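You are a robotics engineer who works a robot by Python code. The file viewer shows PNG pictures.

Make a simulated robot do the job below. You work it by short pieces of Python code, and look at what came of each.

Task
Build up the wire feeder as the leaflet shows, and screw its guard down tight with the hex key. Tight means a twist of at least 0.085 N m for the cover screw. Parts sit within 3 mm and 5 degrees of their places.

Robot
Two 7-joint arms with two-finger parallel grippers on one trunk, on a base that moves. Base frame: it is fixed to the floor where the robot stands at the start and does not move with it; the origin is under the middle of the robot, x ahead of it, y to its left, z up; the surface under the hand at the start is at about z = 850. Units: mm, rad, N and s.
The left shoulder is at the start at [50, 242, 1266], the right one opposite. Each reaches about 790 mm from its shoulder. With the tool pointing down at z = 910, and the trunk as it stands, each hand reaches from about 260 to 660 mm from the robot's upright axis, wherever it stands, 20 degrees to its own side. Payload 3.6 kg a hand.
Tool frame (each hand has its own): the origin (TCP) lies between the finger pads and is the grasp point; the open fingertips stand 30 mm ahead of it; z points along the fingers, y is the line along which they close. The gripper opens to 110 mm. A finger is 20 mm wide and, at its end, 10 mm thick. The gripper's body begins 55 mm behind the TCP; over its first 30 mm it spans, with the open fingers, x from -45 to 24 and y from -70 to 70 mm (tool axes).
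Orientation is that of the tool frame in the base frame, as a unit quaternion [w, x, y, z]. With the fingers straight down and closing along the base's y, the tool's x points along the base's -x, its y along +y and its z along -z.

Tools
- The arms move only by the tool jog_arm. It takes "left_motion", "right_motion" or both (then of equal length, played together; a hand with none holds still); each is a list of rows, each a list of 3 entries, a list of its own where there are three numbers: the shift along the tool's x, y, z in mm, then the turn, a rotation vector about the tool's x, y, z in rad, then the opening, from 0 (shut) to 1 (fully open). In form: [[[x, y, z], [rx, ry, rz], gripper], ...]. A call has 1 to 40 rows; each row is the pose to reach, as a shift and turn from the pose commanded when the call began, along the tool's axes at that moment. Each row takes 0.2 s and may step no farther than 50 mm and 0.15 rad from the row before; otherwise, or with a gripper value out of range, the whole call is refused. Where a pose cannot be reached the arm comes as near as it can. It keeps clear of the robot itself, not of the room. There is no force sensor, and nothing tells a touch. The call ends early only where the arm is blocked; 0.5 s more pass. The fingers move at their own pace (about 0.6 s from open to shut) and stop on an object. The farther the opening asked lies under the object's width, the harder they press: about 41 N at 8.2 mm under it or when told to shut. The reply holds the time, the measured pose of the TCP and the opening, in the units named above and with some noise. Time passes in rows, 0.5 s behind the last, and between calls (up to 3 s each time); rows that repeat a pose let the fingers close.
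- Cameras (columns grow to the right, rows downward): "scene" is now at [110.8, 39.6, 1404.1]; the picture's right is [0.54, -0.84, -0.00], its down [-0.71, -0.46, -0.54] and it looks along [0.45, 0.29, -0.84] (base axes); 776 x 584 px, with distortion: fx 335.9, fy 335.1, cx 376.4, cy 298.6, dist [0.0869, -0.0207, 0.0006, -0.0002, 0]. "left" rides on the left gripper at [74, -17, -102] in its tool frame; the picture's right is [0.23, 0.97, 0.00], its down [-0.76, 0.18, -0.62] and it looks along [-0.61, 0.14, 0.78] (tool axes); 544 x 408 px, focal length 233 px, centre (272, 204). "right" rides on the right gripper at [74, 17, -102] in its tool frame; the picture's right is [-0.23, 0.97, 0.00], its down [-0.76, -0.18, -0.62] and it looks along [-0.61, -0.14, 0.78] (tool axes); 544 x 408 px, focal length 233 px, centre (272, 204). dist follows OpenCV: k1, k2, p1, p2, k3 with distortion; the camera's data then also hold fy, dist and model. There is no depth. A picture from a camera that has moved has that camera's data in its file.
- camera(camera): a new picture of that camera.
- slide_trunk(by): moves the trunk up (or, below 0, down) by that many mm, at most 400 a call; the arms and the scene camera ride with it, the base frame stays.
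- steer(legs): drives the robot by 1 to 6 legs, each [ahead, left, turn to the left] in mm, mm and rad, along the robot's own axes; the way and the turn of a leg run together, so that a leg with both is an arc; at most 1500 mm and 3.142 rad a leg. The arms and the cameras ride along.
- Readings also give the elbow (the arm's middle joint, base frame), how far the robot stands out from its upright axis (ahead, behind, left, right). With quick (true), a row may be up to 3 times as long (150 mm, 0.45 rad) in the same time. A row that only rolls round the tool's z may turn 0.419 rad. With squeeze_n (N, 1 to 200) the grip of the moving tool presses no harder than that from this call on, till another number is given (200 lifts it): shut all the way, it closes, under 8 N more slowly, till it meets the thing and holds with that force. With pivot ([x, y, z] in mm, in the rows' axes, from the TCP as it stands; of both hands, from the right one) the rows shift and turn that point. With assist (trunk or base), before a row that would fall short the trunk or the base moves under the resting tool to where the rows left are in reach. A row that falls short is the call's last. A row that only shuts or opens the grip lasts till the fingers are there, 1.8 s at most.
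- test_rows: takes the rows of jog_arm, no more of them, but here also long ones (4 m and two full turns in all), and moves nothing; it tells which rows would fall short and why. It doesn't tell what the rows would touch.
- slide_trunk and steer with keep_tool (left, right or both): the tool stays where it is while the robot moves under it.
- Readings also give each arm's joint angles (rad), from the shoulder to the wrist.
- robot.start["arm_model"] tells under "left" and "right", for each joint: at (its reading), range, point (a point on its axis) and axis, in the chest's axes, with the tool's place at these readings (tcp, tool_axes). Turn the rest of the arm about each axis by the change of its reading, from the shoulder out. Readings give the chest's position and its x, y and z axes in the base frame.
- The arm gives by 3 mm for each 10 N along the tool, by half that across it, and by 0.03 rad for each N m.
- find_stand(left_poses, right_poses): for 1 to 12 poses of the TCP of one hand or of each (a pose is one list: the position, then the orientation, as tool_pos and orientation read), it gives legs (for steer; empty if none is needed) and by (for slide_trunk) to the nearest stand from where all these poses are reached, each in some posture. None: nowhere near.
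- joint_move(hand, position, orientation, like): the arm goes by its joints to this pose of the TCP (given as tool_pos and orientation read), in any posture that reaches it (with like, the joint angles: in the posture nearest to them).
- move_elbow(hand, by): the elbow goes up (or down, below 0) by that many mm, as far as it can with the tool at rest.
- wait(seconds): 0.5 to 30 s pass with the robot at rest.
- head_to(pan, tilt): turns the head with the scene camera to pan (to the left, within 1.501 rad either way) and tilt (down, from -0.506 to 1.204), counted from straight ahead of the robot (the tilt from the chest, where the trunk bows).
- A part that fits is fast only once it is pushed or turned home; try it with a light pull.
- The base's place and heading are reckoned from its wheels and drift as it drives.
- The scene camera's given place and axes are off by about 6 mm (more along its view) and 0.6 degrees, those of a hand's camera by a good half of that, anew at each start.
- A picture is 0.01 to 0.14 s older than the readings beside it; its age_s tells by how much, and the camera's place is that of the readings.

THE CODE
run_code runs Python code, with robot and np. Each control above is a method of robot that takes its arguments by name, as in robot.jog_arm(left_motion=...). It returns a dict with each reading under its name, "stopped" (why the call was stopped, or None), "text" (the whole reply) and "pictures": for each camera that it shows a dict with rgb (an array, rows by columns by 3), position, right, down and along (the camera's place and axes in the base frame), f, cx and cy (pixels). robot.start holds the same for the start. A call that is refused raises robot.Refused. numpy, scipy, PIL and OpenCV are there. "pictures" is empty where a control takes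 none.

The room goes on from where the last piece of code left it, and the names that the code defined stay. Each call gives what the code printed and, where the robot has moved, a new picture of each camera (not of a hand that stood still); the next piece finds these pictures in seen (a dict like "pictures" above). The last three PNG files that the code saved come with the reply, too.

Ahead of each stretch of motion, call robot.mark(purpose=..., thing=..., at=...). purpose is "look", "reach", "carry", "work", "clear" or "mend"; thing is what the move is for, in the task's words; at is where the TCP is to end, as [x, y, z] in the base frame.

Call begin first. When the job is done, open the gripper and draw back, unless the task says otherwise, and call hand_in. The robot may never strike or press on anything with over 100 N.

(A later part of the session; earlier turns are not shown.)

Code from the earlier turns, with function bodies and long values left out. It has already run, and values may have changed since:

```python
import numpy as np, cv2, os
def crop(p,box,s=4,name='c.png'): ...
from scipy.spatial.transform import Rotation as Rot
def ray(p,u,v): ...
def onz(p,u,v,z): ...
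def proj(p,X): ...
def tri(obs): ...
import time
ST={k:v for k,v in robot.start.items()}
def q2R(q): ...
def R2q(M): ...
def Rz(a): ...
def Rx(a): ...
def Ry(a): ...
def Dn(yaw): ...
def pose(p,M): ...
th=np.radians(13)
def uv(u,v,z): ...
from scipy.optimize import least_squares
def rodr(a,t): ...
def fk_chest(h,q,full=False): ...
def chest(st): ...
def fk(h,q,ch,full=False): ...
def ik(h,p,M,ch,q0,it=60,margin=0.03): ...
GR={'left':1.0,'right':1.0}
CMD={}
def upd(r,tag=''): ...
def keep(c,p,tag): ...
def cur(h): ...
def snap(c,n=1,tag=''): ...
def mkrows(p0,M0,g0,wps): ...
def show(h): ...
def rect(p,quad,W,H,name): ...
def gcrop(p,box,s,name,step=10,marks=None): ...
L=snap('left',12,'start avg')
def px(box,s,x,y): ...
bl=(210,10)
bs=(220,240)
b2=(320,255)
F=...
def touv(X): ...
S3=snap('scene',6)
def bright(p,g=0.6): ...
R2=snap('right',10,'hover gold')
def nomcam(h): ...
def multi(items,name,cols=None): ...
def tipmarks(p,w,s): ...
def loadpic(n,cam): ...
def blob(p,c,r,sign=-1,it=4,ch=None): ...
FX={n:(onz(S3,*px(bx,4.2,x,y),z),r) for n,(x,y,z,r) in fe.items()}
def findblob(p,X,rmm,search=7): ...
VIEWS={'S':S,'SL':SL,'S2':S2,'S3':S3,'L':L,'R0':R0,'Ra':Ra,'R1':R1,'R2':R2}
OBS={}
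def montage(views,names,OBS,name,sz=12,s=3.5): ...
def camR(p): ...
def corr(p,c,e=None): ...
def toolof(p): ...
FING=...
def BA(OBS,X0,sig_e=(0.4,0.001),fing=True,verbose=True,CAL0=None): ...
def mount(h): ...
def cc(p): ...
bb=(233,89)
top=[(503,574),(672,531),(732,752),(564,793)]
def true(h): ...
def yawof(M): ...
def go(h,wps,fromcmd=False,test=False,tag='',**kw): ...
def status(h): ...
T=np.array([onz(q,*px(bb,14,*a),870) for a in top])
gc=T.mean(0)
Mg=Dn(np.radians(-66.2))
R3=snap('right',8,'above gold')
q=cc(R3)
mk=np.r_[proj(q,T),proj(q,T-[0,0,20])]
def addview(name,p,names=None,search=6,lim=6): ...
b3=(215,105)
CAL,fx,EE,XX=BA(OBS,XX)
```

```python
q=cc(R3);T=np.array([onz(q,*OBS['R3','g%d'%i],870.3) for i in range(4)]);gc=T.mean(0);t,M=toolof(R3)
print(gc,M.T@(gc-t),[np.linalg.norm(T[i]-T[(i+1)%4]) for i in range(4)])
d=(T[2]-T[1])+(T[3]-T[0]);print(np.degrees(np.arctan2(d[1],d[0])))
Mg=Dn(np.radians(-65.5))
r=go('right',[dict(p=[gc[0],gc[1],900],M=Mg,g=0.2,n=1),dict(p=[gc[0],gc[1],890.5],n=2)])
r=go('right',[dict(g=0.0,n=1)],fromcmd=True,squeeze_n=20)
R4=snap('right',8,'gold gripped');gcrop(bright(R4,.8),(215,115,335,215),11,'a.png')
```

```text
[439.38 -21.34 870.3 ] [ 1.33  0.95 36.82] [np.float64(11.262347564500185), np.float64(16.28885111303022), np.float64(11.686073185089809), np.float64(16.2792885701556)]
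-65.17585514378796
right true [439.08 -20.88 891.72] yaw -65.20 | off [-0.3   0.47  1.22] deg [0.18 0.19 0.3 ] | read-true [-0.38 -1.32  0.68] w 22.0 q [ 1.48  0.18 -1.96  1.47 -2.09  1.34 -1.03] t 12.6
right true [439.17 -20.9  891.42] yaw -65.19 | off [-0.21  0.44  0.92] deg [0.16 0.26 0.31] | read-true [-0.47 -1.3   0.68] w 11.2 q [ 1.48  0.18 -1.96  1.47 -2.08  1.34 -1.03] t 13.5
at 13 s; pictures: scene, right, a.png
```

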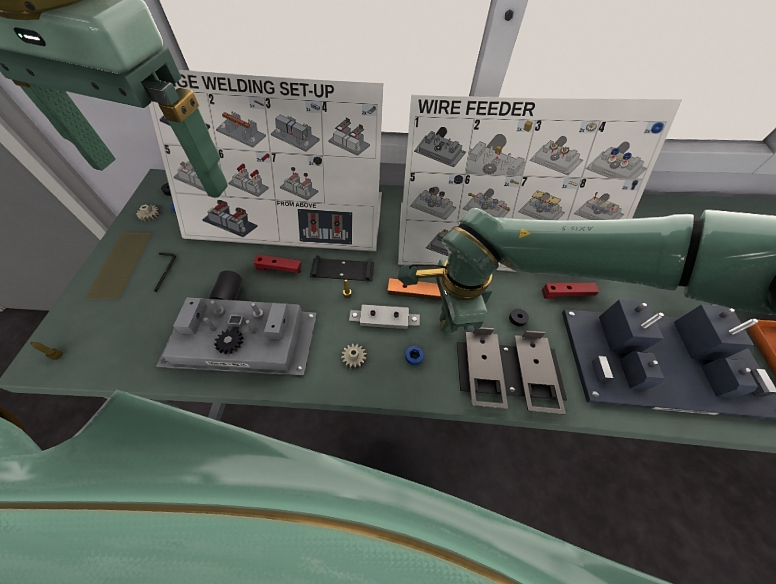

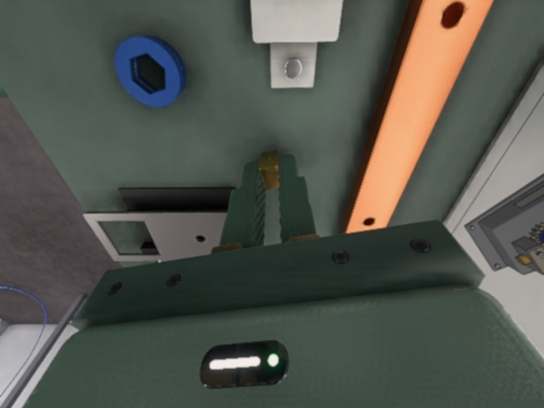

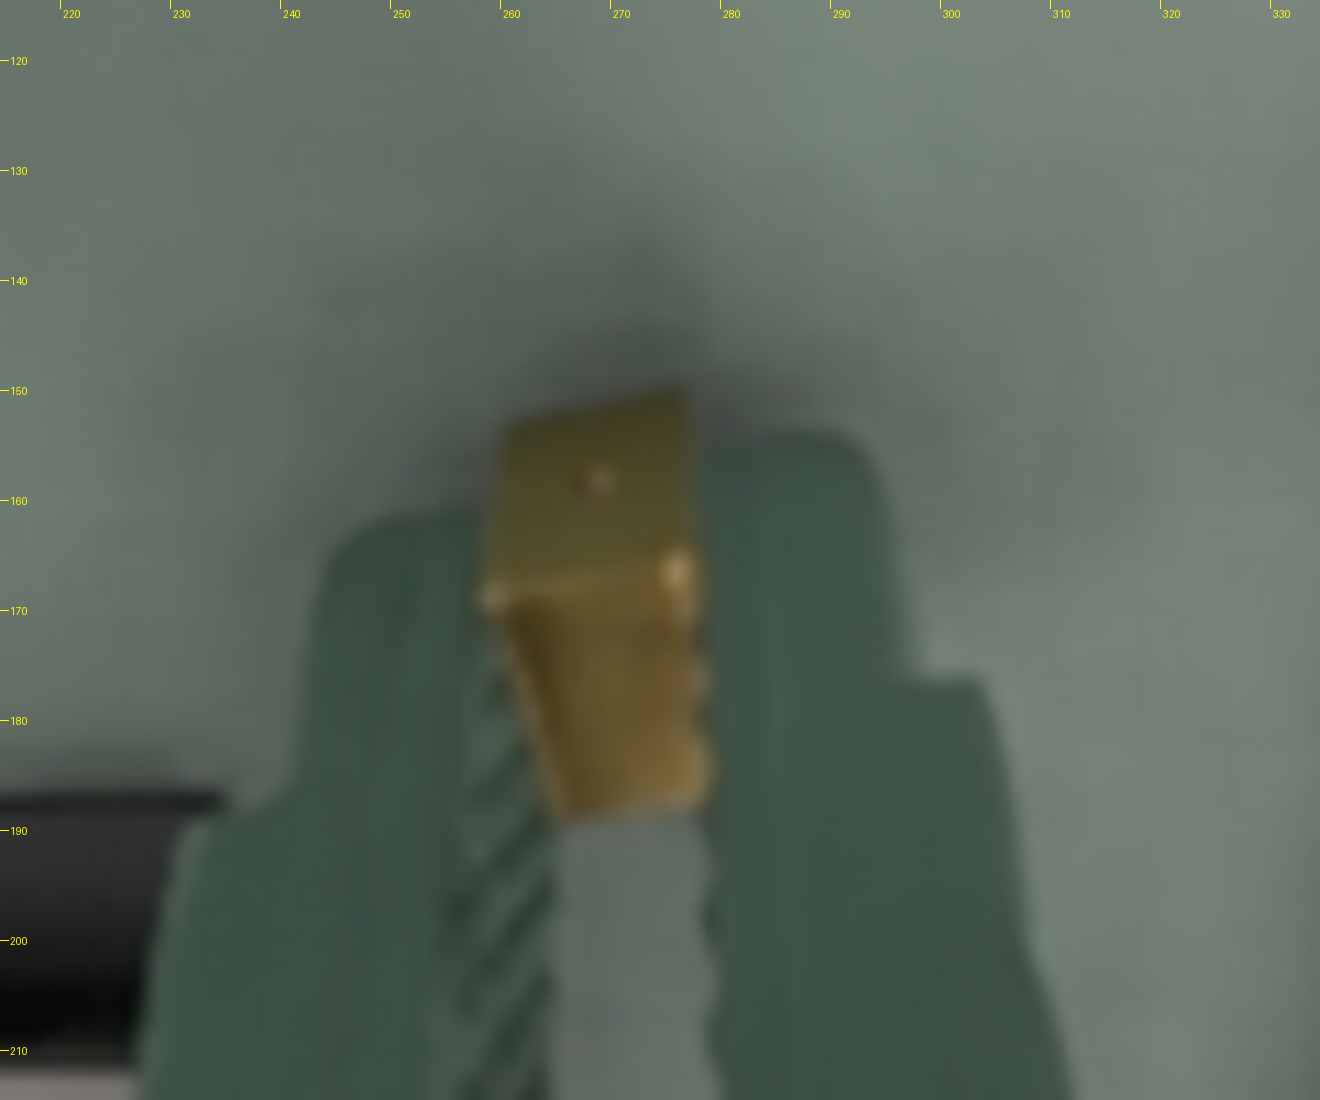

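```python
qs=cc(S3)
for n,(u,v,z) in dict(gear2=(147,211,858),black2=(165,191,858),blue2=(174,206,858),lfBL=(181,239,850),lfTL=(150,72,1100),guideB=(53,354,855),guideA=(346.5,292,858)).items(): print(n,touv(onz(qs,u,v,z)))
def chest_at(u,v,hd,dz=0):
    A=Rz(th+np.radians(hd));return uv(u,v,1267+dz)+A@[34,0,0],A@Ry(0.085)
rng=np.random.default_rng(0)
def reach(h,p,M,ch,q0=None,tries=3):
    q0=np.array(ST[h+'_joint angles']) if q0 is None else q0;best=None
    for k in range(tries):
        q,e=ik(h,p,M,ch,q0+(0 if k==0 else rng.normal(0,.4,7)))
        if best is None or e<best[1]:best=(q,e)
        if e<1e-3:break
    return best
D=lambda deg: Dn(th+np.radians(deg))
tasksR={'pocket':((387,251,930),-90),'pinL':((371,285,940),-90),'gear1':((352,45,890),-45),'blue1':((360,-62,882),-45),'black1':((452,-257,882),-45)}
tasksL={'gear2':((672,546,890),-90),'blue2':((690,495,882),-90),'black2':((750,535,882),-90),'pinL':((371,285,940),-45),'pinR':((404,217,940),-45),'guard':((522,540,880),0)}
for stand in [(40,343,-25,0),(40,343,-25,-100),(60,320,-25,-100),(80,300,-15,-100),(80,280,-20,-120),(100,260,-10,-120),(60,280,-30,-120)]:
    ch=chest_at(*stand);o=[]
    for h,ts in (('right',tasksR),('left',tasksL)):
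        for n,(p,y) in ts.items():
            q,e=reach(h,uv(*p),D(y),ch);o.append(f"{h[0]}{n}:{'ok' if e<1e-3 else '%d'%(e*300)}({q[3]:.1f})")
    print(stand,' '.join(o))
```

```text
gear2 [669.37 542.97 858.  ]
black2 [738.45 530.82 858.  ]
blue2 [691.07 492.1  858.  ]
lfBL [600.62 446.67 850.  ]
lfTL [ 764.81  435.9  1100.  ]
guideB [323.63 547.26 855.  ]
guideA [482.9   72.74 858.  ]
(40, 343, -25, 0) rpocket:ok(1.6) rpinL:ok(1.7) rgear1:ok(1.8) rblue1:ok(1.6) rblack1:36(0.6) lgear2:ok(1.3) lblue2:ok(1.1) lblack2:ok(0.6) lpinL:ok(2.1) lpinR:ok(1.8) lguard:ok(2.0)
(40, 343, -25, -100) rpocket:ok(1.7) rpinL:ok(1.8) rgear1:ok(2.0) rblue1:ok(1.8) rblack1:35(0.8) lgear2:ok(1.4) lblue2:ok(1.3) lblack2:ok(0.9) lpinL:ok(2.2) lpinR:ok(1.9) lguard:ok(2.1)
(60, 320, -25, -100) rpocket:ok(1.8) rpinL:ok(1.8) rgear1:ok(2.1) rblue1:ok(1.9) rblack1:ok(0.9) lgear2:ok(1.5) lblue2:ok(1.4) lblack2:ok(1.1) lpinL:ok(2.4) lpinR:ok(2.1) lguard:ok(2.2)
(80, 300, -15, -100) rpocket:ok(2.0) rpinL:ok(2.0) rgear1:ok(2.3) rblue1:ok(2.2) rblack1:ok(1.4) lgear2:ok(1.5) lblue2:ok(1.3) lblack2:ok(0.9) lpinL:ok(2.3) lpinR:ok(2.0) lguard:ok(2.1)
(80, 280, -20, -120) rpocket:ok(1.9) rpinL:ok(1.8) rgear1:ok(2.3) rblue1:ok(2.2) rblack1:ok(1.4) lgear2:ok(1.6) lblue2:ok(1.5) lblack2:ok(1.1) lpinL:ok(2.5) lpinR:ok(2.2) lguard:ok(2.2)
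(100, 260, -10, -120) rpocket:ok(2.0) rpinL:ok(2.0) rgear1:ok(2.5) rblue1:ok(2.4) rblack1:ok(1.7) lgear2:ok(1.5) lblue2:ok(1.4) lblack2:ok(0.9) lpinL:ok(2.4) lpinR:ok(2.1) lguard:ok(2.1)
(60, 280, -30, -120) rpocket:ok(1.6) rpinL:ok(1.6) rgear1:ok(2.0) rblue1:ok(1.9) rblack1:ok(1.0) lgear2:ok(1.6) lblue2:ok(1.5) lblack2:ok(1.2) lpinL:17(2.5) lpinR:ok(2.3) lguard:ok(2.2)
at 13 s; pictures: none, as the robot has not moved
```

```python
def Dt(deg,tilt): return Dn(th+np.radians(deg))@Ry(np.radians(tilt))
tasksR={'pocket':((387,251,930),-90,0),'pinL':((371,285,940),-90,0),'gear1':((352,45,890),-45,0),'blue1':((360,-62,882),-45,0),'black1':((452,-257,882),-45,0),'scrR':((370,178,1010),-45,0),'scrL':((405,324,1010),-45,0)}
tasksL={'gear2':((669,543,890),-90,0),'blue2':((691,500,882),-90,-20),'black2':((738,531,882),-90,0),'pinL':((371,285,940),-90,0),'pinR':((404,217,940),-90,0),'guardOn':((387,251,945),-90,0),'guard':((522,540,880),0,0)}
for stand in [(65,290,-20,0),(65,300,-22,0),(70,310,-20,0),(80,290,-18,0),(60,310,-18,-60),(50,320,-18,-60)]:
    ch=chest_at(*stand);o=[]
    for h,ts in (('right',tasksR),('left',tasksL)):
        for n,(p,y,tl) in ts.items():
            q,e=reach(h,uv(*p),Dt(y,tl),ch);o.append(f"{h[0]}{n}:{'ok' if e<1e-3 else '%d'%(e*300)}({q[3]:.1f})")
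    print(stand,' '.join(o))
print(Dt(-90,-20))
```

```text
(65, 290, -20, 0) rpocket:ok(1.7) rpinL:ok(1.7) rgear1:ok(2.0) rblue1:ok(1.9) rblack1:ok(1.0) rscrR:ok(2.0) rscrL:ok(1.5) lgear2:ok(1.3) lblue2:ok(1.1) lblack2:ok(0.8) lpinL:ok(2.3) lpinR:ok(2.0) lguardOn:ok(2.1) lguard:ok(2.0)
(65, 300, -22, 0) rpocket:ok(1.7) rpinL:ok(1.7) rgear1:ok(2.0) rblue1:ok(1.9) rblack1:ok(0.9) rscrR:ok(2.0) rscrL:ok(1.5) lgear2:ok(1.4) lblue2:ok(1.2) lblack2:ok(0.9) lpinL:ok(2.3) lpinR:ok(2.0) lguardOn:ok(2.1) lguard:ok(2.0)
(70, 310, -20, 0) rpocket:ok(1.8) rpinL:ok(1.8) rgear1:ok(2.0) rblue1:ok(1.9) rblack1:ok(1.0) rscrR:ok(2.1) rscrL:ok(1.6) lgear2:ok(1.4) lblue2:ok(1.2) lblack2:ok(0.9) lpinL:ok(2.2) lpinR:ok(1.9) lguardOn:ok(2.1) lguard:ok(2.0)
(80, 290, -18, 0) rpocket:ok(1.8) rpinL:ok(1.8) rgear1:ok(2.1) rblue1:ok(2.0) rblack1:ok(1.2) rscrR:ok(2.1) rscrL:ok(1.6) lgear2:ok(1.4) lblue2:ok(1.2) lblack2:ok(0.9) lpinL:ok(2.3) lpinR:ok(2.0) lguardOn:ok(2.2) lguard:ok(2.0)
(60, 310, -18, -60) rpocket:ok(1.9) rpinL:ok(1.8) rgear1:ok(2.1) rblue1:ok(2.0) rblack1:ok(1.1) rscrR:ok(2.1) rscrL:ok(1.6) lgear2:ok(1.4) lblue2:ok(1.2) lblack2:ok(0.9) lpinL:ok(2.3) lpinR:ok(2.0) lguardOn:ok(2.1) lguard:ok(2.0)
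(50, 320, -18, -60) rpocket:ok(1.8) rpinL:ok(1.8) rgear1:ok(2.1) rblue1:ok(2.0) rblack1:ok(1.0) rscrR:ok(2.1) rscrL:ok(1.6) lgear2:ok(1.3) lblue2:ok(1.1) lblack2:ok(0.8) lpinL:ok(2.2) lpinR:ok(1.9) lguardOn:ok(2.1) lguard:ok(2.0)
[[-0.21  0.97  0.08]
 [ 0.92  0.22 -0.33]
 [-0.34  0.   -0.94]]
at 13 s; pictures: none, as the robot has not moved
```

```python
robot.mark(purpose='carry',thing='brass centre guide',at=[float(a) for a in uv(387,251,926)])
t,M=true('right')
r=go('right',[dict(p=t+[0,0,25],v=15),dict(p=[385,-15,1010],M=Dn(np.radians(-70)),v=40)])
r=upd(robot.steer(legs=[[-15,305,-0.126]]));print(r['text'])
```

```text
right true [ 382.75  -16.19 1011.94] yaw -70.16 | off [-2.25 -1.19  1.94] deg [-0.14 -0.35 -0.16] | read-true [ 1.15  1.39 -0.24] w 11.1 q [ 1.72  0.25 -1.86  1.85 -2.04  1.54 -0.78] t 15.0
clock: 17.6
left_tool_pos: [361.1, 559.1, 1222.0]
left_orientation: [0.0, 0.058, 0.998, 0.0]
left_width: 110.0
left_joint angles: [2.053, 1.234, -1.482, 2.246, 2.841, -2.334, 1.939]
left_elbow: [234.8, 804.3, 1325.0]
right_tool_pos: [384.3, 240.6, 1011.0]
right_orientation: [0.002, 0.622, 0.783, 0.0]
right_width: 11.1
right_joint angles: [1.716, 0.253, -1.861, 1.848, -2.04, 1.538, -0.778]
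right_elbow: [325.7, -30.3, 1282.2]
trunk travel left (down, up): [-385.0, 378.0]
robot x, y, heading: [4.0, 301.1, -0.118]
stands out: [445.0, 284.0, 591.0, 352.0]
chest position: [34.1, 297.4, 1270.3]
chest axes: [[0.9895, -0.1188, -0.0826], [0.1192, 0.9929, 0.0006], [0.082, -0.0105, 0.9966]]
head pan, tilt: [0.3, 1.0]
at 18 s; pictures: scene, right, left
```

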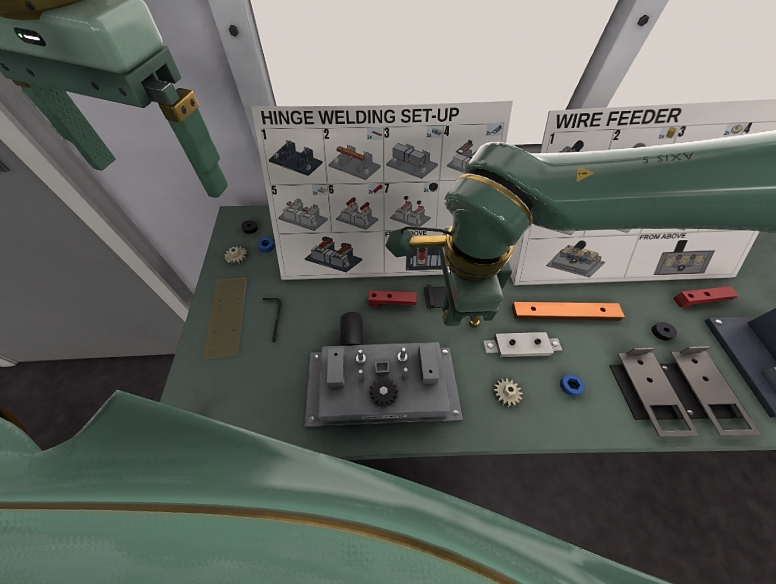

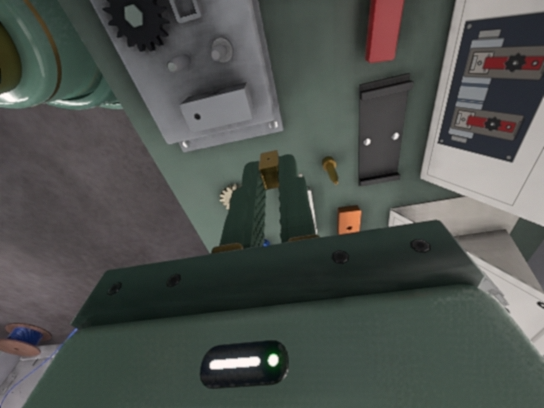

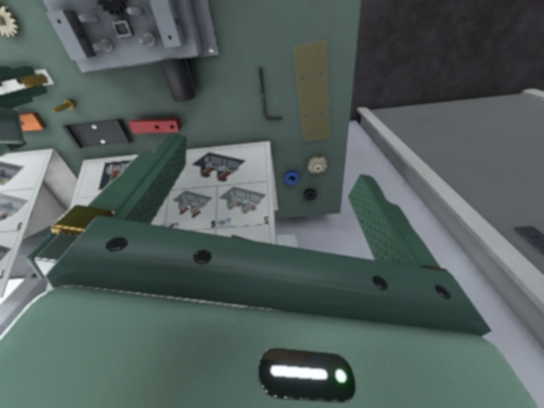

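```python
S4=snap('scene',10,'standB');R5=snap('right',10,'standB');L2=snap('left',12,'standB')
gcrop(bright(S4,.8),(295,305,475,435),8,'a.png',marks=proj(cc(S4),[XX[n] for n in XX]))
gcrop(bright(R5,.8),(90,0,300,160),7,'b.png',marks=proj(cc(R5),[XX[n] for n in XX]))
gcrop(bright(S4,.8),(190,205,310,370),7,'c.png')
```

```text
at 18 s; pictures: a.png, b.png, c.png
```

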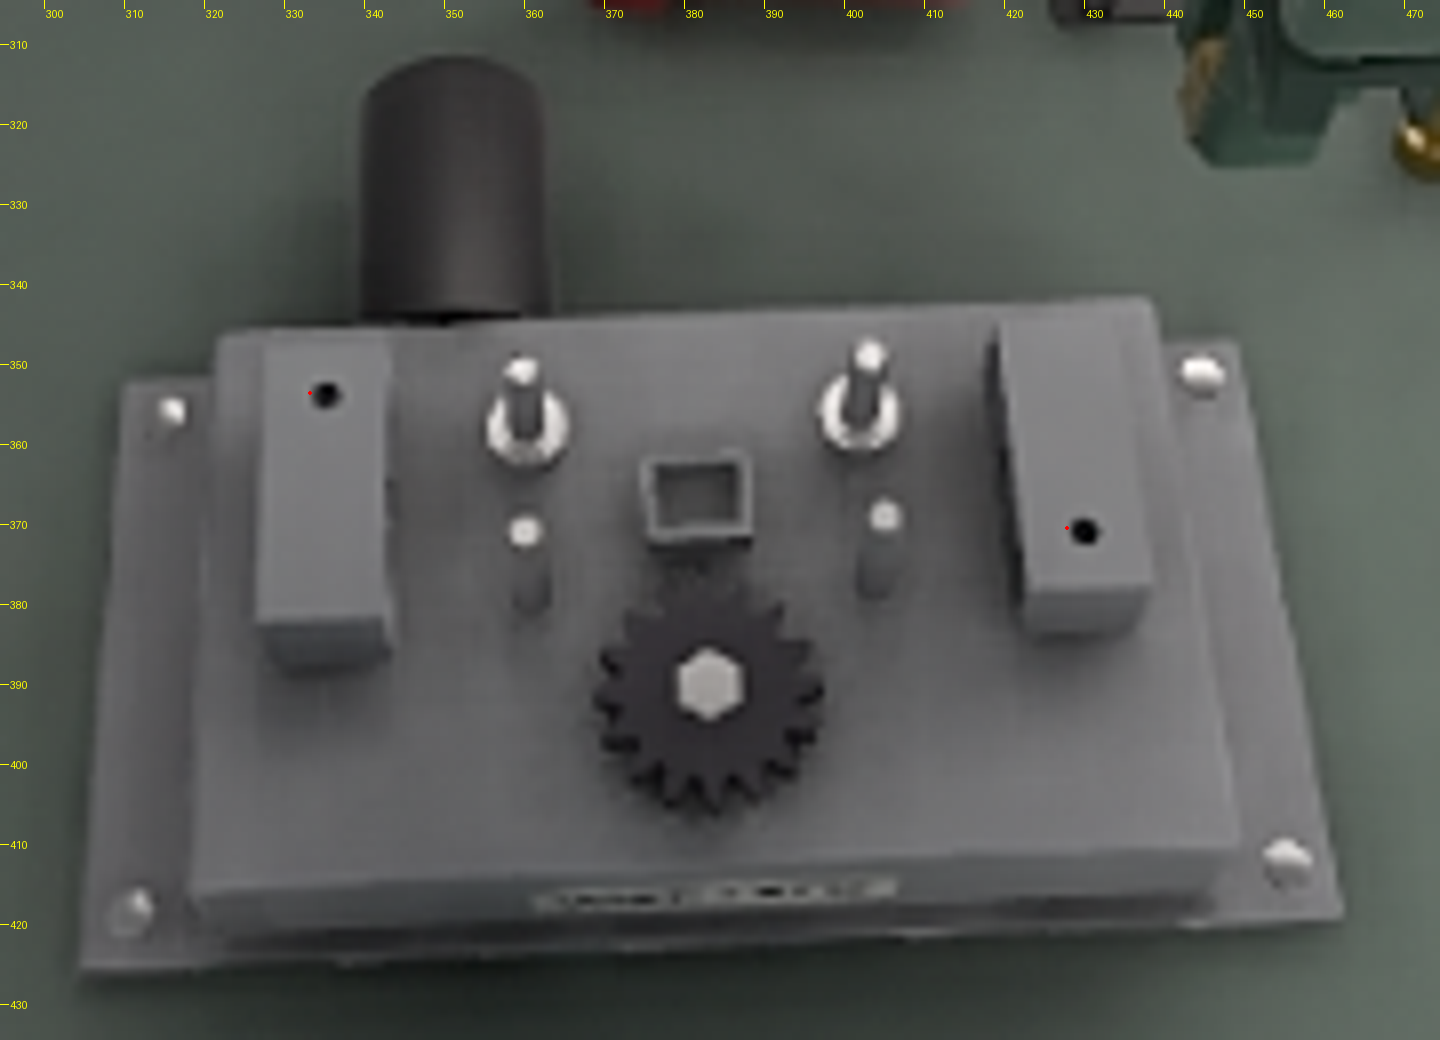

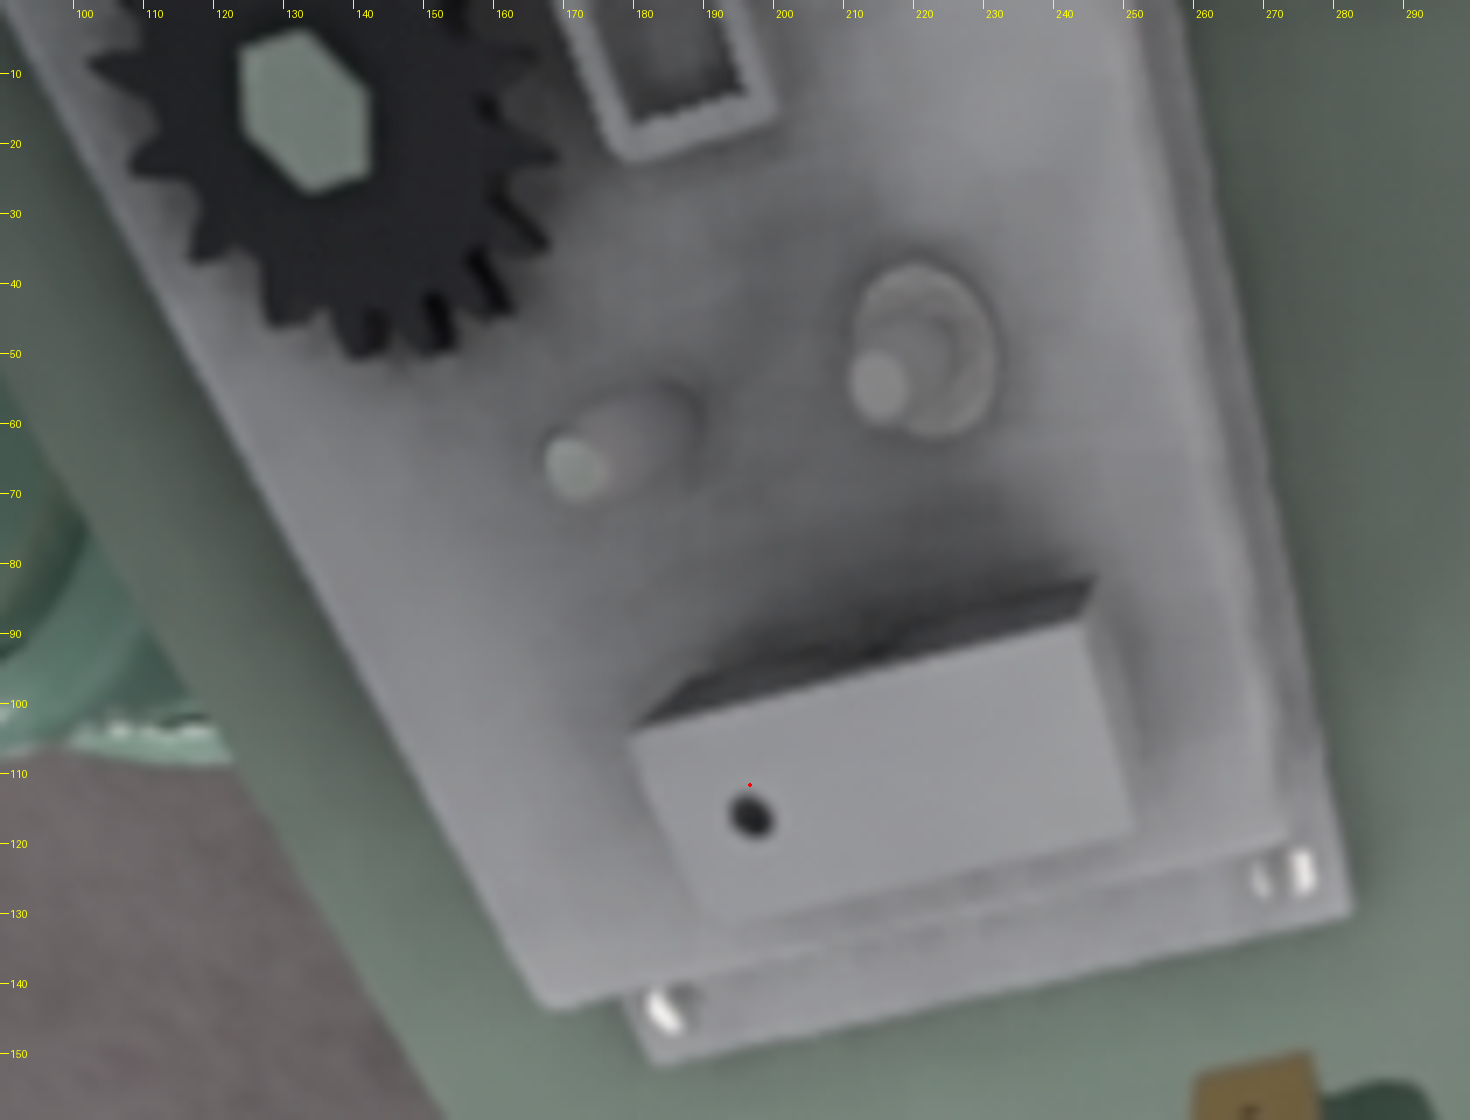

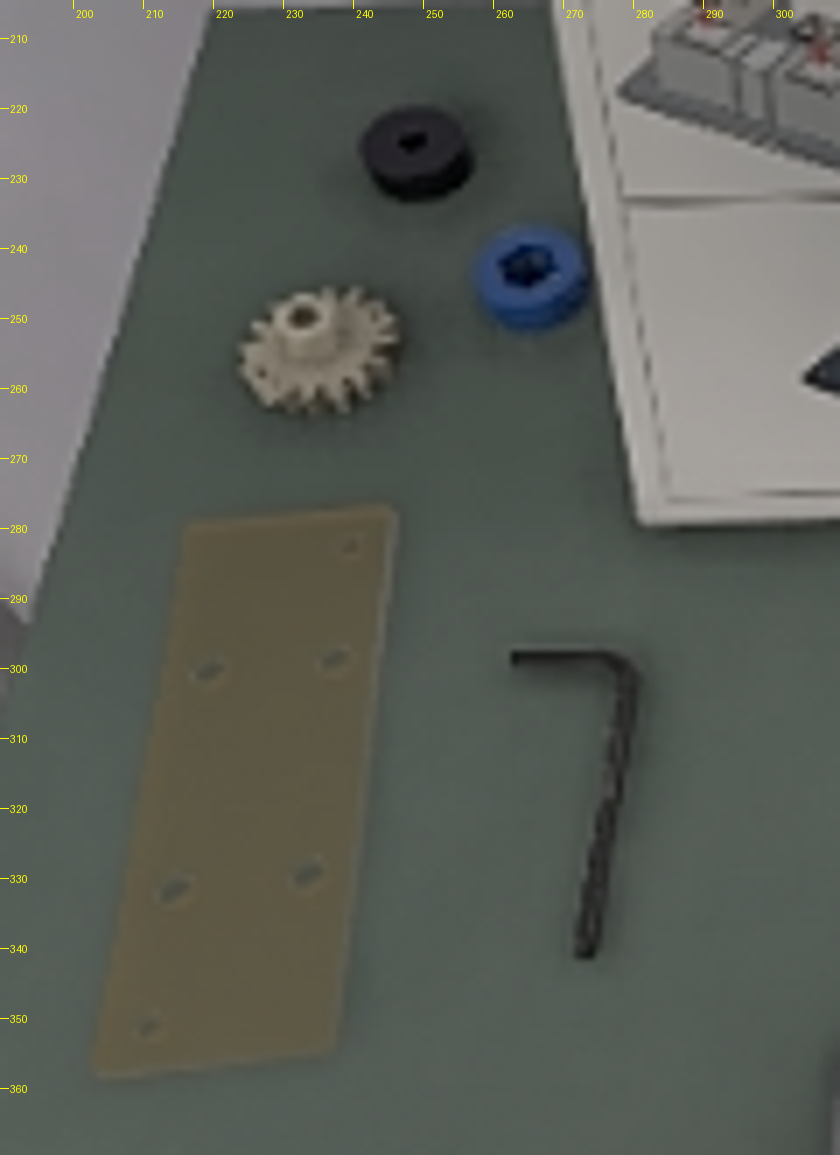

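```python
for v in VIEWS: VIEWS[v]['stand']=0
STAND=1
addview('S4',S4);addview('R5',R5,['holeR'],search=8,lim=8);addview('L2',L2)
for v in ['S4','R5','L2']: VIEWS[v]['stand']=1
montage(['S4','R5','L2'],list(FX),OBS,'a.png')
t,M=true('right');print(touv(t))
r=go('right',[dict(p=uv(387,247,1000),M=D(-90),v=35),dict(p=uv(387,247,990),n=1)])
R6=snap('right',10,'over pocket');gcrop(bright(R6,.8),(150,0,400,220),6,'b.png')
```

```text
[ 427.52  147.95 1011.05]
right true [321.02 327.51 990.44] yaw -76.85 | off [-0.5  -0.22  0.44] deg [-0.18 -0.13  0.15] | read-true [ 0.48  0.99 -0.94] w 11.1 q [ 1.64 -0.01 -1.85  1.83 -2.12  1.55 -0.52] t 19.1
at 19 s; pictures: scene, right, a.png, b.png
```

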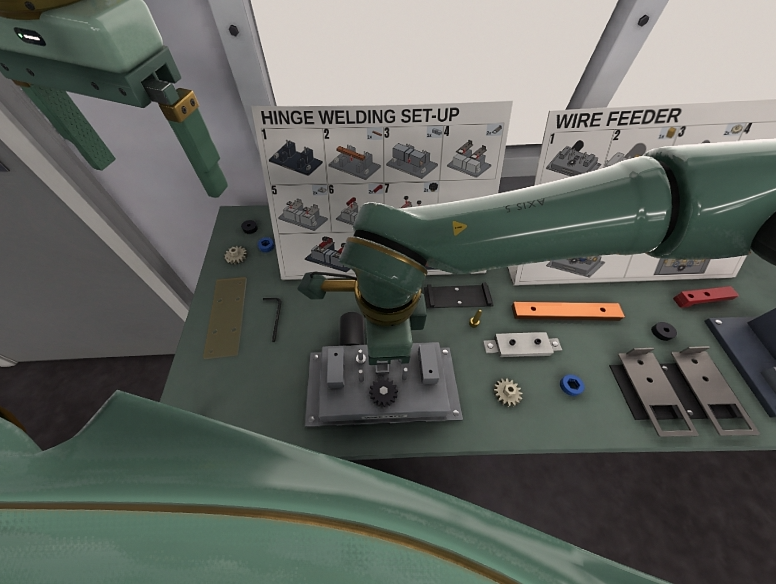

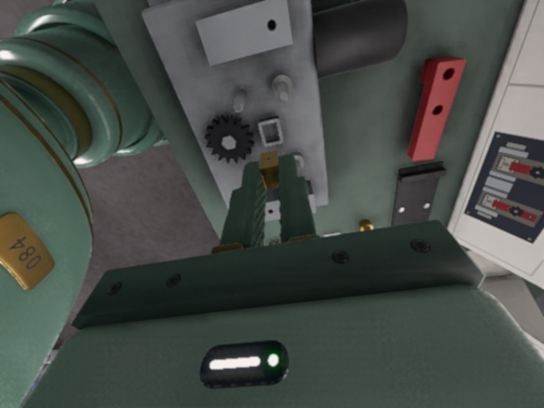

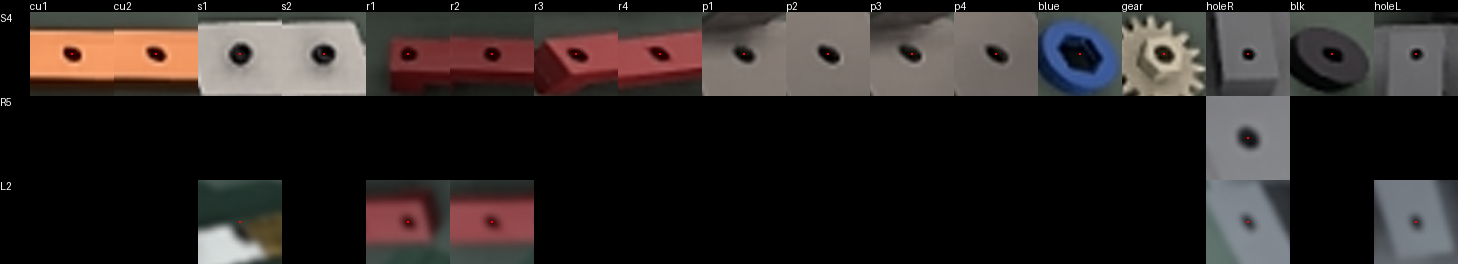

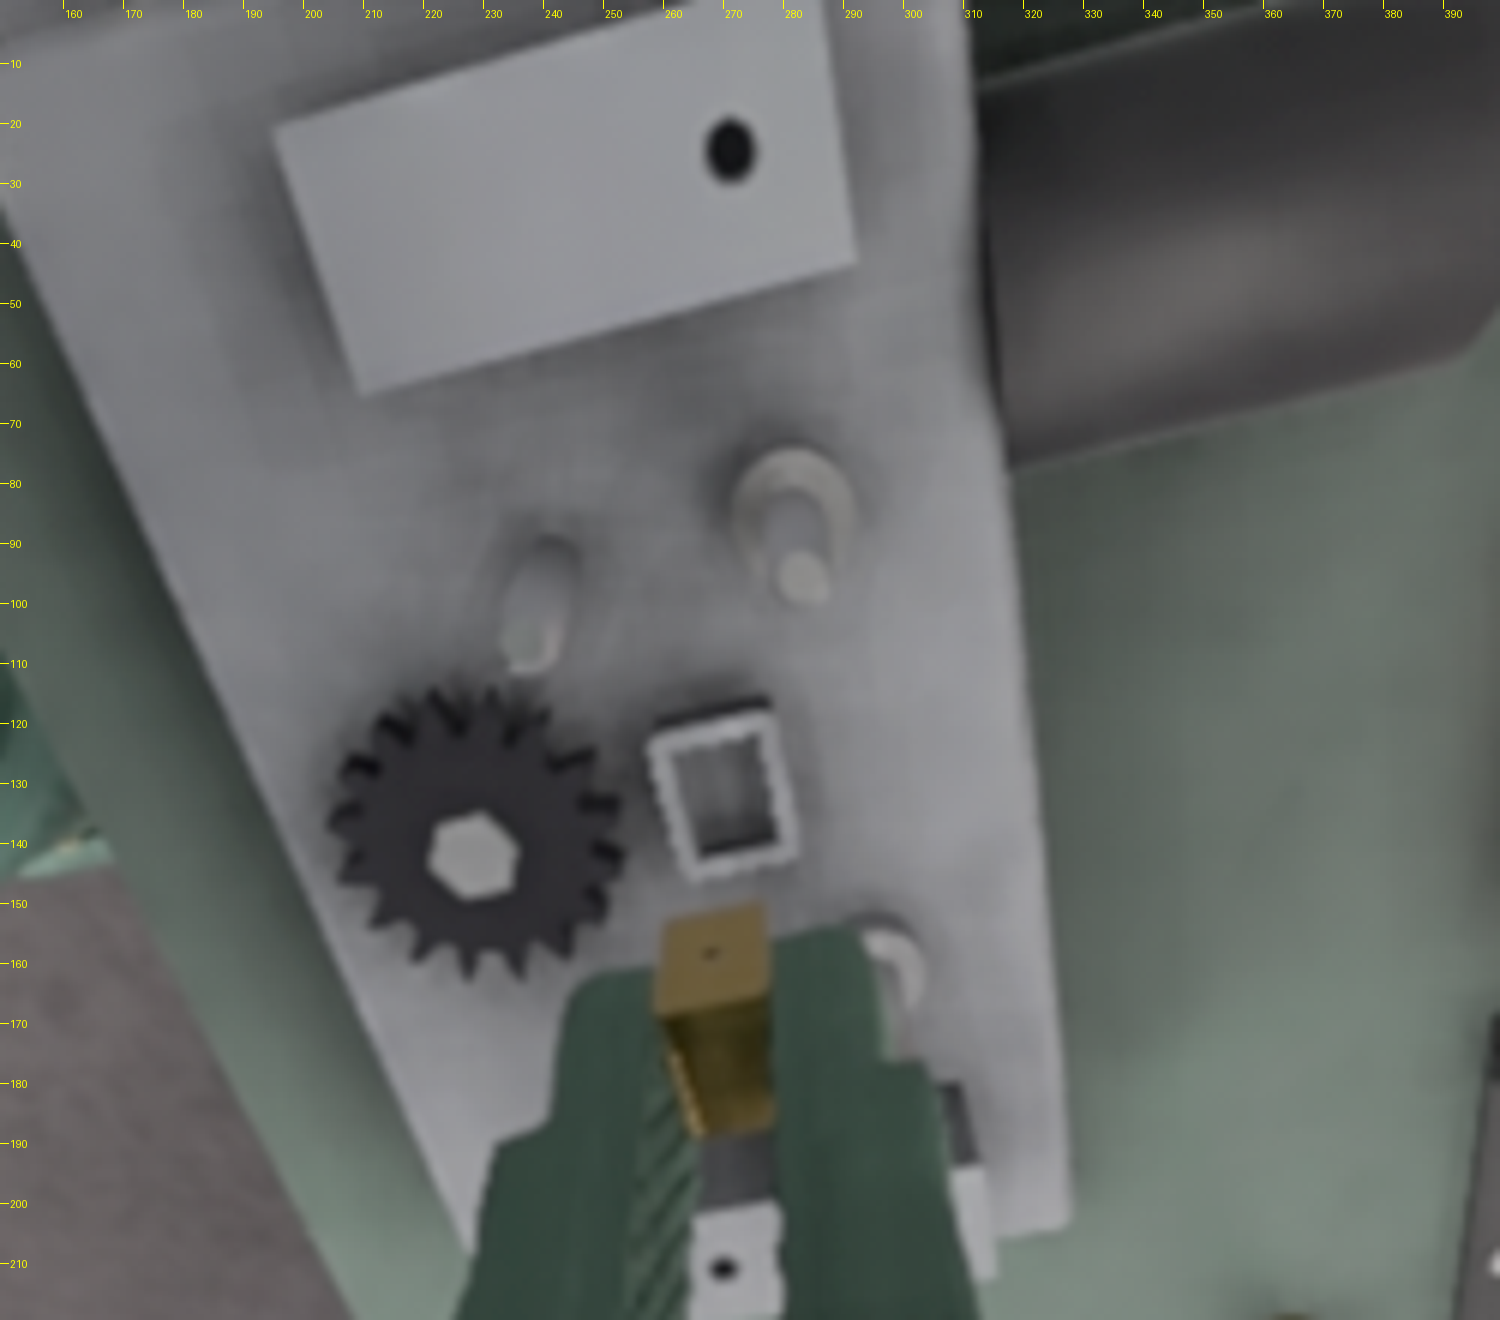

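```python
OBS.pop(('L2','s1'),None)
R6['stand']=1;addview('R6',R6,['holeL','holeR','r1','r2'],search=8,lim=8)
def click(v,box,s,d):
    for n,a in d.items(): OBS[v,n]=np.array(px(box,s,*a))
click('R6',(150,0),6,dict(bLfo=(272,127),bLfi=(361,397),bLbi=(858,261),pinBL=(803,578),pinFL=(527,647),colL=(793,513),pofl=(645,740),pobl=(772,708),pobr=(797,855),pofr=(686,881),pifl=(672,754),pibl=(757,733),pibr=(779,843),pifr=(699,862),nut=(473,856),dBR=(1072,1223)))
click('R5',(90,0),7,dict(bRfi=(627,735),bRbi=(1083,618),bRbo=(1138,830),pinFR=(575,468),pinBR=(877,388),colR=(925,350),nut=(305,111),pofr=(622,165),pobr=(778,118),pifr=(632,127),pibr=(748,93),dFR=(541,1014),dBR=(1288,838)))
click('S4',(295,305),8,dict(pinBL=(521,370),pinBR=(870,355),pinFL=(525,531),pinFR=(885,516),nut=(710,684),bLfo=(256,620),bLfi=(386,616),bRfi=(1025,587),bRfo=(1153,583),bRbi=(998,324),dFL=(188,893),dFR=(1240,846),dBL=(218,335),dBR=(1150,298),colL=(527,426),colR=(860,411),pofl=(646,541),pofr=(752,536),pobl=(642,456),pobr=(749,452)))
for n,(a,b_,c) in F.items():
    if n in('holeL','holeR','pocket','fFR','fBR','fFL'): continue
    OBS['L',n]=np.array(px(bl,8,*a));OBS['S',n]=np.array(px(bs,9,*b_));OBS['S2',n]=np.array(px(b2,8,*c))
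FP=dict(x=322,y=328,a=th,zd=886,zb=913,vi=61,vo=85,ub=28,uh=17,vh=73,up=16.5,vp=34,zp=923,zk=893,pou=9,pov=11,piu=6.5,piv=8.5,un=-38.5,zn=897,zc=894,df=-69,db=42,dv=99)
def fpts(P):
    d={'holeL':(P['uh'],P['vh'],P['zb']),'holeR':(-P['uh'],-P['vh'],P['zb']),'nut':(P['un'],0,P['zn'])}
    for S_,s in (('L',1),('R',-1)):
        for f,a in (('f',-1),('b',1)):
            d['b'+S_+f+'i']=(a*P['ub'],s*P['vi'],P['zb']);d['b'+S_+f+'o']=(a*P['ub'],s*P['vo'],P['zb'])
            d['pin'+f.upper()+S_]=(a*P['up'],s*P['vp'],P['zp'])
            d['po'+f+S_.lower()]=(a*P['pou'],s*P['pov'],P['zk']);d['pi'+f+S_.lower()]=(a*P['piu'],s*P['piv'],P['zk'])
        d['col'+S_]=(P['up'],s*P['vp'],P['zc']);d['dF'+S_]=(P['df'],s*P['dv'],P['zd']);d['dB'+S_]=(P['db'],s*P['dv'],P['zd'])
    return d
def fw(X,P=None):
    P=P or FP;return np.array(X,float)@Rz(P['a']).T+[P['x'],P['y'],0]
def wf(X,P=None):
    P=P or FP;return (np.array(X,float)-[P['x'],P['y'],0])@Rz(P['a'])
def drift(q,dv):
    q=dict(q);A=Rz(dv[2]);q['position']=A@q['position']+[dv[0],dv[1],0]
    for k in('right','down','along'):q[k]=A@q[k]
    return q
DR={0:np.zeros(3)}
def BA2(verbose=True,sig_e=(0.8,0.0015)):
    global CAL,XX,EE,FP,DR,fx
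    fk_=list(FP);fn=set(fpts(FP))
    names=sorted({n for v,n in OBS if n not in fn and sum(1 for vv,nn in OBS if nn==n)>1});views=sorted({v for v,n in OBS});cams=['scene','left','right']
    stands=sorted({VIEWS[v]['stand'] for v in views}-{STAND})
    o=np.cumsum([0,18,2,6*len(views),3*len(names),len(fk_),3*len(stands)])
    def unpack(x):
        P=dict(zip(fk_,x[o[4]:o[5]]));X={n:x[o[3]+3*i:o[3]+3+3*i] for i,n in enumerate(names)};d=fpts(P);X.update(zip(d,fw(list(d.values()),P)))
        Dd={s:x[o[5]+3*i:o[5]+3*i+3] for i,s in enumerate(stands)};Dd[STAND]=np.zeros(3)
        return {c:x[6*i:6*i+6] for i,c in enumerate(cams)},x[18:20],{v:x[20+6*i:26+6*i] for i,v in enumerate(views)},X,P,Dd
    byv={v:[n for vv,n in OBS if vv==v and (n in names or n in fn)] for v in views}
    wt={v:np.array([0.25 if n in FX else 0.5 for n in byv[v]])[:,None] for v in views}
    def res(x):
        C,f,E,X,P,Dd=unpack(x);r=[]
        for v in views:
            p=VIEWS[v];q=drift(corr(p,C[p['cam']],E[v]),Dd[p['stand']])
            if byv[v]: r.append(((proj(q,[X[n] for n in byv[v]])-[OBS[v,n] for n in byv[v]])/wt[v]).ravel())
            r.append(E[v]/np.r_[[sig_e[0]]*3,[sig_e[1]]*3])
        for c in cams: r.append(C[c]/(np.r_[[4,4,6],[.008]*3] if c=='scene' else np.r_[[2.5]*3,[.005]*3]))
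        r.append([(f[0]-9.1)/.4,(f[1]-0)/0.5])
        for h in FING:
            for p,w,a,b in FING[h]:
                t,M=toolof(p);q=corr(p,C[h]);r.append(((proj(q,[t+M@[f[0],-w/2-f[1],30],t+M@[f[0],w/2+f[1],30]])-[a,b])/0.5).ravel())
        return np.concatenate(r)
    x0=np.r_[np.concatenate([CAL[c] for c in cams]),fx,np.concatenate([EE.get(v,np.zeros(6)) for v in views]),np.concatenate([XX[n] for n in names]),[FP[k] for k in fk_],np.concatenate([DR.get(s,np.zeros(3)) for s in stands])]
    s=least_squares(res,x0,loss='soft_l1',f_scale=2,x_scale='jac',max_nfev=25);CAL,fx,EE,X,FP,DR=unpack(s.x);XX.update(X)
    sd=np.sqrt(np.diag(np.linalg.pinv(s.jac.T@s.jac)))
    if verbose:
        for i,c in enumerate(cams): print(c,CAL[c][:3],np.degrees(CAL[c][3:]),'sd',sd[6*i:6*i+3],np.degrees(sd[6*i+3:6*i+6]))
        print('finger',fx,'cost',s.cost,len(s.fun),'drift',DR)
        print({k:(round(float(FP[k]),2),round(float(e),2)) for k,e in zip(fk_,sd[o[4]:o[5]])},np.degrees(FP['a']))
        for v in views:
            q=drift(corr(VIEWS[v],CAL[VIEWS[v]['cam']],EE[v]),DR[VIEWS[v]['stand']]);e={n:np.linalg.norm(proj(q,XX[n])[0]-OBS[v,n]) for n in byv[v]}
            print(v,len(e),'rms %.2f'%np.sqrt(np.mean(np.square(list(e.values()) or [0]))),EE[v][:3],np.degrees(EE[v][3:]),{n:round(float(a),1) for n,a in e.items() if a>1.1})
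t0=time.time();BA2();print(time.time()-t0)
```

```text
scene [ 3.81  4.76 -5.12] [0.37 0.37 0.09] sd [0.82 1.05 0.86] [0.09 0.08 0.08]
left [-1.09  0.57 -0.1 ] [ 0.12 -0.07 -0.05] sd [0.39 0.53 0.7 ] [0.13 0.11 0.1 ]
right [ 0.59 -0.79 -3.56] [-0.18  0.01 -0.11] sd [0.31 0.47 0.76] [0.11 0.1  0.09]
finger [9.14 0.65] cost 74.57778672625886 612 drift {0: array([ 0.03, -3.43, -0.  ]), 1: array([0., 0., 0.])}
{'x': (320.69, 0.54), 'y': (328.44, 0.63), 'a': (0.22, 0.0), 'zd': (887.87, 1.2), 'zb': (914.37, 1.07), 'vi': (60.94, 0.2), 'vo': (85.01, 0.26), 'ub': (28.05, 0.14), 'uh': (17.25, 0.14), 'vh': (73.12, 0.19), 'up': (16.47, 0.13), 'vp': (33.96, 0.15), 'zp': (924.57, 1.11), 'zk': (897.23, 1.15), 'pou': (8.89, 0.17), 'pov': (11.02, 0.16), 'piu': (6.3, 0.18), 'piv': (8.42, 0.17), 'un': (-38.52, 0.28), 'zn': (898.45, 1.21), 'zc': (895.62, 1.61), 'df': (-69.52, 0.31), 'db': (44.02, 0.35), 'dv': (98.92, 0.31)} 12.761676574556436
L 28 rms 0.34 [ 0.16 -0.05 -0.11] [-0.01 -0.01  0.02] {}
L2 4 rms 0.08 [-0.1  -0.37 -0.16] [-0.02  0.02 -0.01] {}
R0 12 rms 0.15 [0.23 0.47 0.35] [ 0.03 -0.03 -0.01] {}
R1 7 rms 0.17 [-0.7   0.37  0.46] [ 0.02  0.05 -0.  ] {}
R2 9 rms 0.22 [ 0.57 -1.27 -0.54] [-0.04 -0.01  0.03] {}
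R3 6 rms 0.15 [-0.13  0.78 -0.24] [0.03 0.01 0.01] {}
R5 14 rms 0.38 [-0.02 -0.07  0.42] [-0.   -0.01 -0.01] {}
R6 19 rms 0.43 [ 0.07  0.6  -0.1 ] [ 0.01 -0.03 -0.  ] {}
Ra 10 rms 0.12 [-0.06 -0.23 -0.08] [-0.04 -0.01 -0.02] {}
S 33 rms 0.23 [-0.11 -0.06  0.04] [-0.01 -0.    0.  ] {}
S2 34 rms 0.38 [-0.07 -0.27 -0.17] [0.   0.01 0.  ] {}
S3 17 rms 0.17 [ 0.05 -0.02 -0.06] [ 0.01 -0.01 -0.01] {}
S4 37 rms 0.27 [ 0.04 -0.13 -0.17] [-0.03 -0.01  0.02] {}
SL 14 rms 0.20 [0.04 0.1  0.37] [ 0.02 -0.   -0.01] {}
4.458335876464844
at 19 s; pictures: none, as the robot has not moved
```

```python
R4['stand']=0
def ccs(p):
    return drift(corr(p,CAL[p['cam']]),DR[p.get('stand',STAND)])
def addview(name,p,names=None,search=6,lim=6):
    p.setdefault('stand',STAND);VIEWS[name]=p;q=ccs(p)
    for n in (names or list(XX)):
        if n in FX:
            c=findblob(q,XX[n],FX[n][1],search=search)
            if c is not None and np.linalg.norm(c-proj(q,XX[n])[0])<lim: OBS[name,n]=c
addview('R4',R4,['cu2','p2','p1']);print([k for k in OBS if k[0]=='R4'])
click('R2',(233,89),14,dict(gb0=(511,468),gb1=(661,432)));click('R3',(215,105),11,dict(gb0=(523,410),gb1=(692,374)));click('S2',(450,320),8,dict(gb0=(1126,1035)))
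XX['gb0']=XX['g0']-[0,0,20];XX['gb1']=XX['g1']-[0,0,20]
BA2(False)
print({n:touv(XX[n]) for n in ['g0','g1','g2','g3','gb0','gb1','blue','blk','gear','cu1','cu2']},EE['R4'])
def tool_cam(h):
    t,A=mount(h);c=CAL[h];A2=A@Rot.from_rotvec(c[3:]).as_matrix()
    return dict(position=t+A@c[:3],right=A2[:,0],down=A2[:,1],along=A2[:,2],f=233.,cx=272.,cy=204.)
TC=tool_cam('right');print(TC)
b6=(150,0)
for zb in (40.5,41,41.5):
    print(zb,[onz(TC,*px((215,115),11,*a),zb) for a in [(501,424),(688,381)]],[onz(TC,*px((215,115),11,*a),zb-20) for a in [(478,590),(696,550),(556,825)]])
gcrop(bright(R6,.8),(245,140,295,195),20,'a.png',step=5)
```

```text
[('R4', 'cu2'), ('R4', 'p2')]
{'g0': array([ 415.49, -114.78,  871.12]), 'g1': array([ 426.67, -113.28,  870.29]), 'g2': array([ 430.11, -129.63,  869.33]), 'g3': array([ 418.49, -130.84,  870.84]), 'gb0': array([ 415.58, -114.23,  852.25]), 'gb1': array([ 426.73, -113.52,  849.18]), 'blue': array([359.55, -65.3 , 859.56]), 'blk': array([ 452.05, -260.34,  859.89]), 'gear': array([351.37,  41.53, 868.23]), 'cu1': array([503.89, -44.43, 862.07]), 'cu2': array([ 496.02, -168.61,  862.19])} [-0.24 -0.4  -0.6   0.    0.   -0.  ]
{'position': array([  76.53,   18.37, -104.22]), 'right': array([-0.23,  0.97,  0.  ]), 'down': array([-0.76, -0.18, -0.62]), 'along': array([-0.61, -0.14,  0.78]), 'f': 233.0, 'cx': 272.0, 'cy': 204.0}
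40.5 [array([ 8.69, -5.81, 40.5 ]), array([ 8.88,  6.  , 40.5 ])] [array([ 8.65, -6.3 , 20.5 ]), array([ 8.37,  6.01, 20.5 ]), array([-7.75, -5.96, 20.5 ])]
41 [array([ 8.46, -5.9 , 41.  ]), array([ 8.65,  5.96, 41.  ])] [array([ 8.38, -6.39, 21.  ]), array([ 8.1 ,  5.96, 21.  ]), array([-8.09, -6.06, 21.  ])]
41.5 [array([ 8.22, -5.98, 41.5 ]), array([ 8.42,  5.92, 41.5 ])] [array([ 8.11, -6.49, 21.5 ]), array([ 7.82,  5.92, 21.5 ]), array([-8.42, -6.16, 21.5 ])]
at 19 s; pictures: a.png
```

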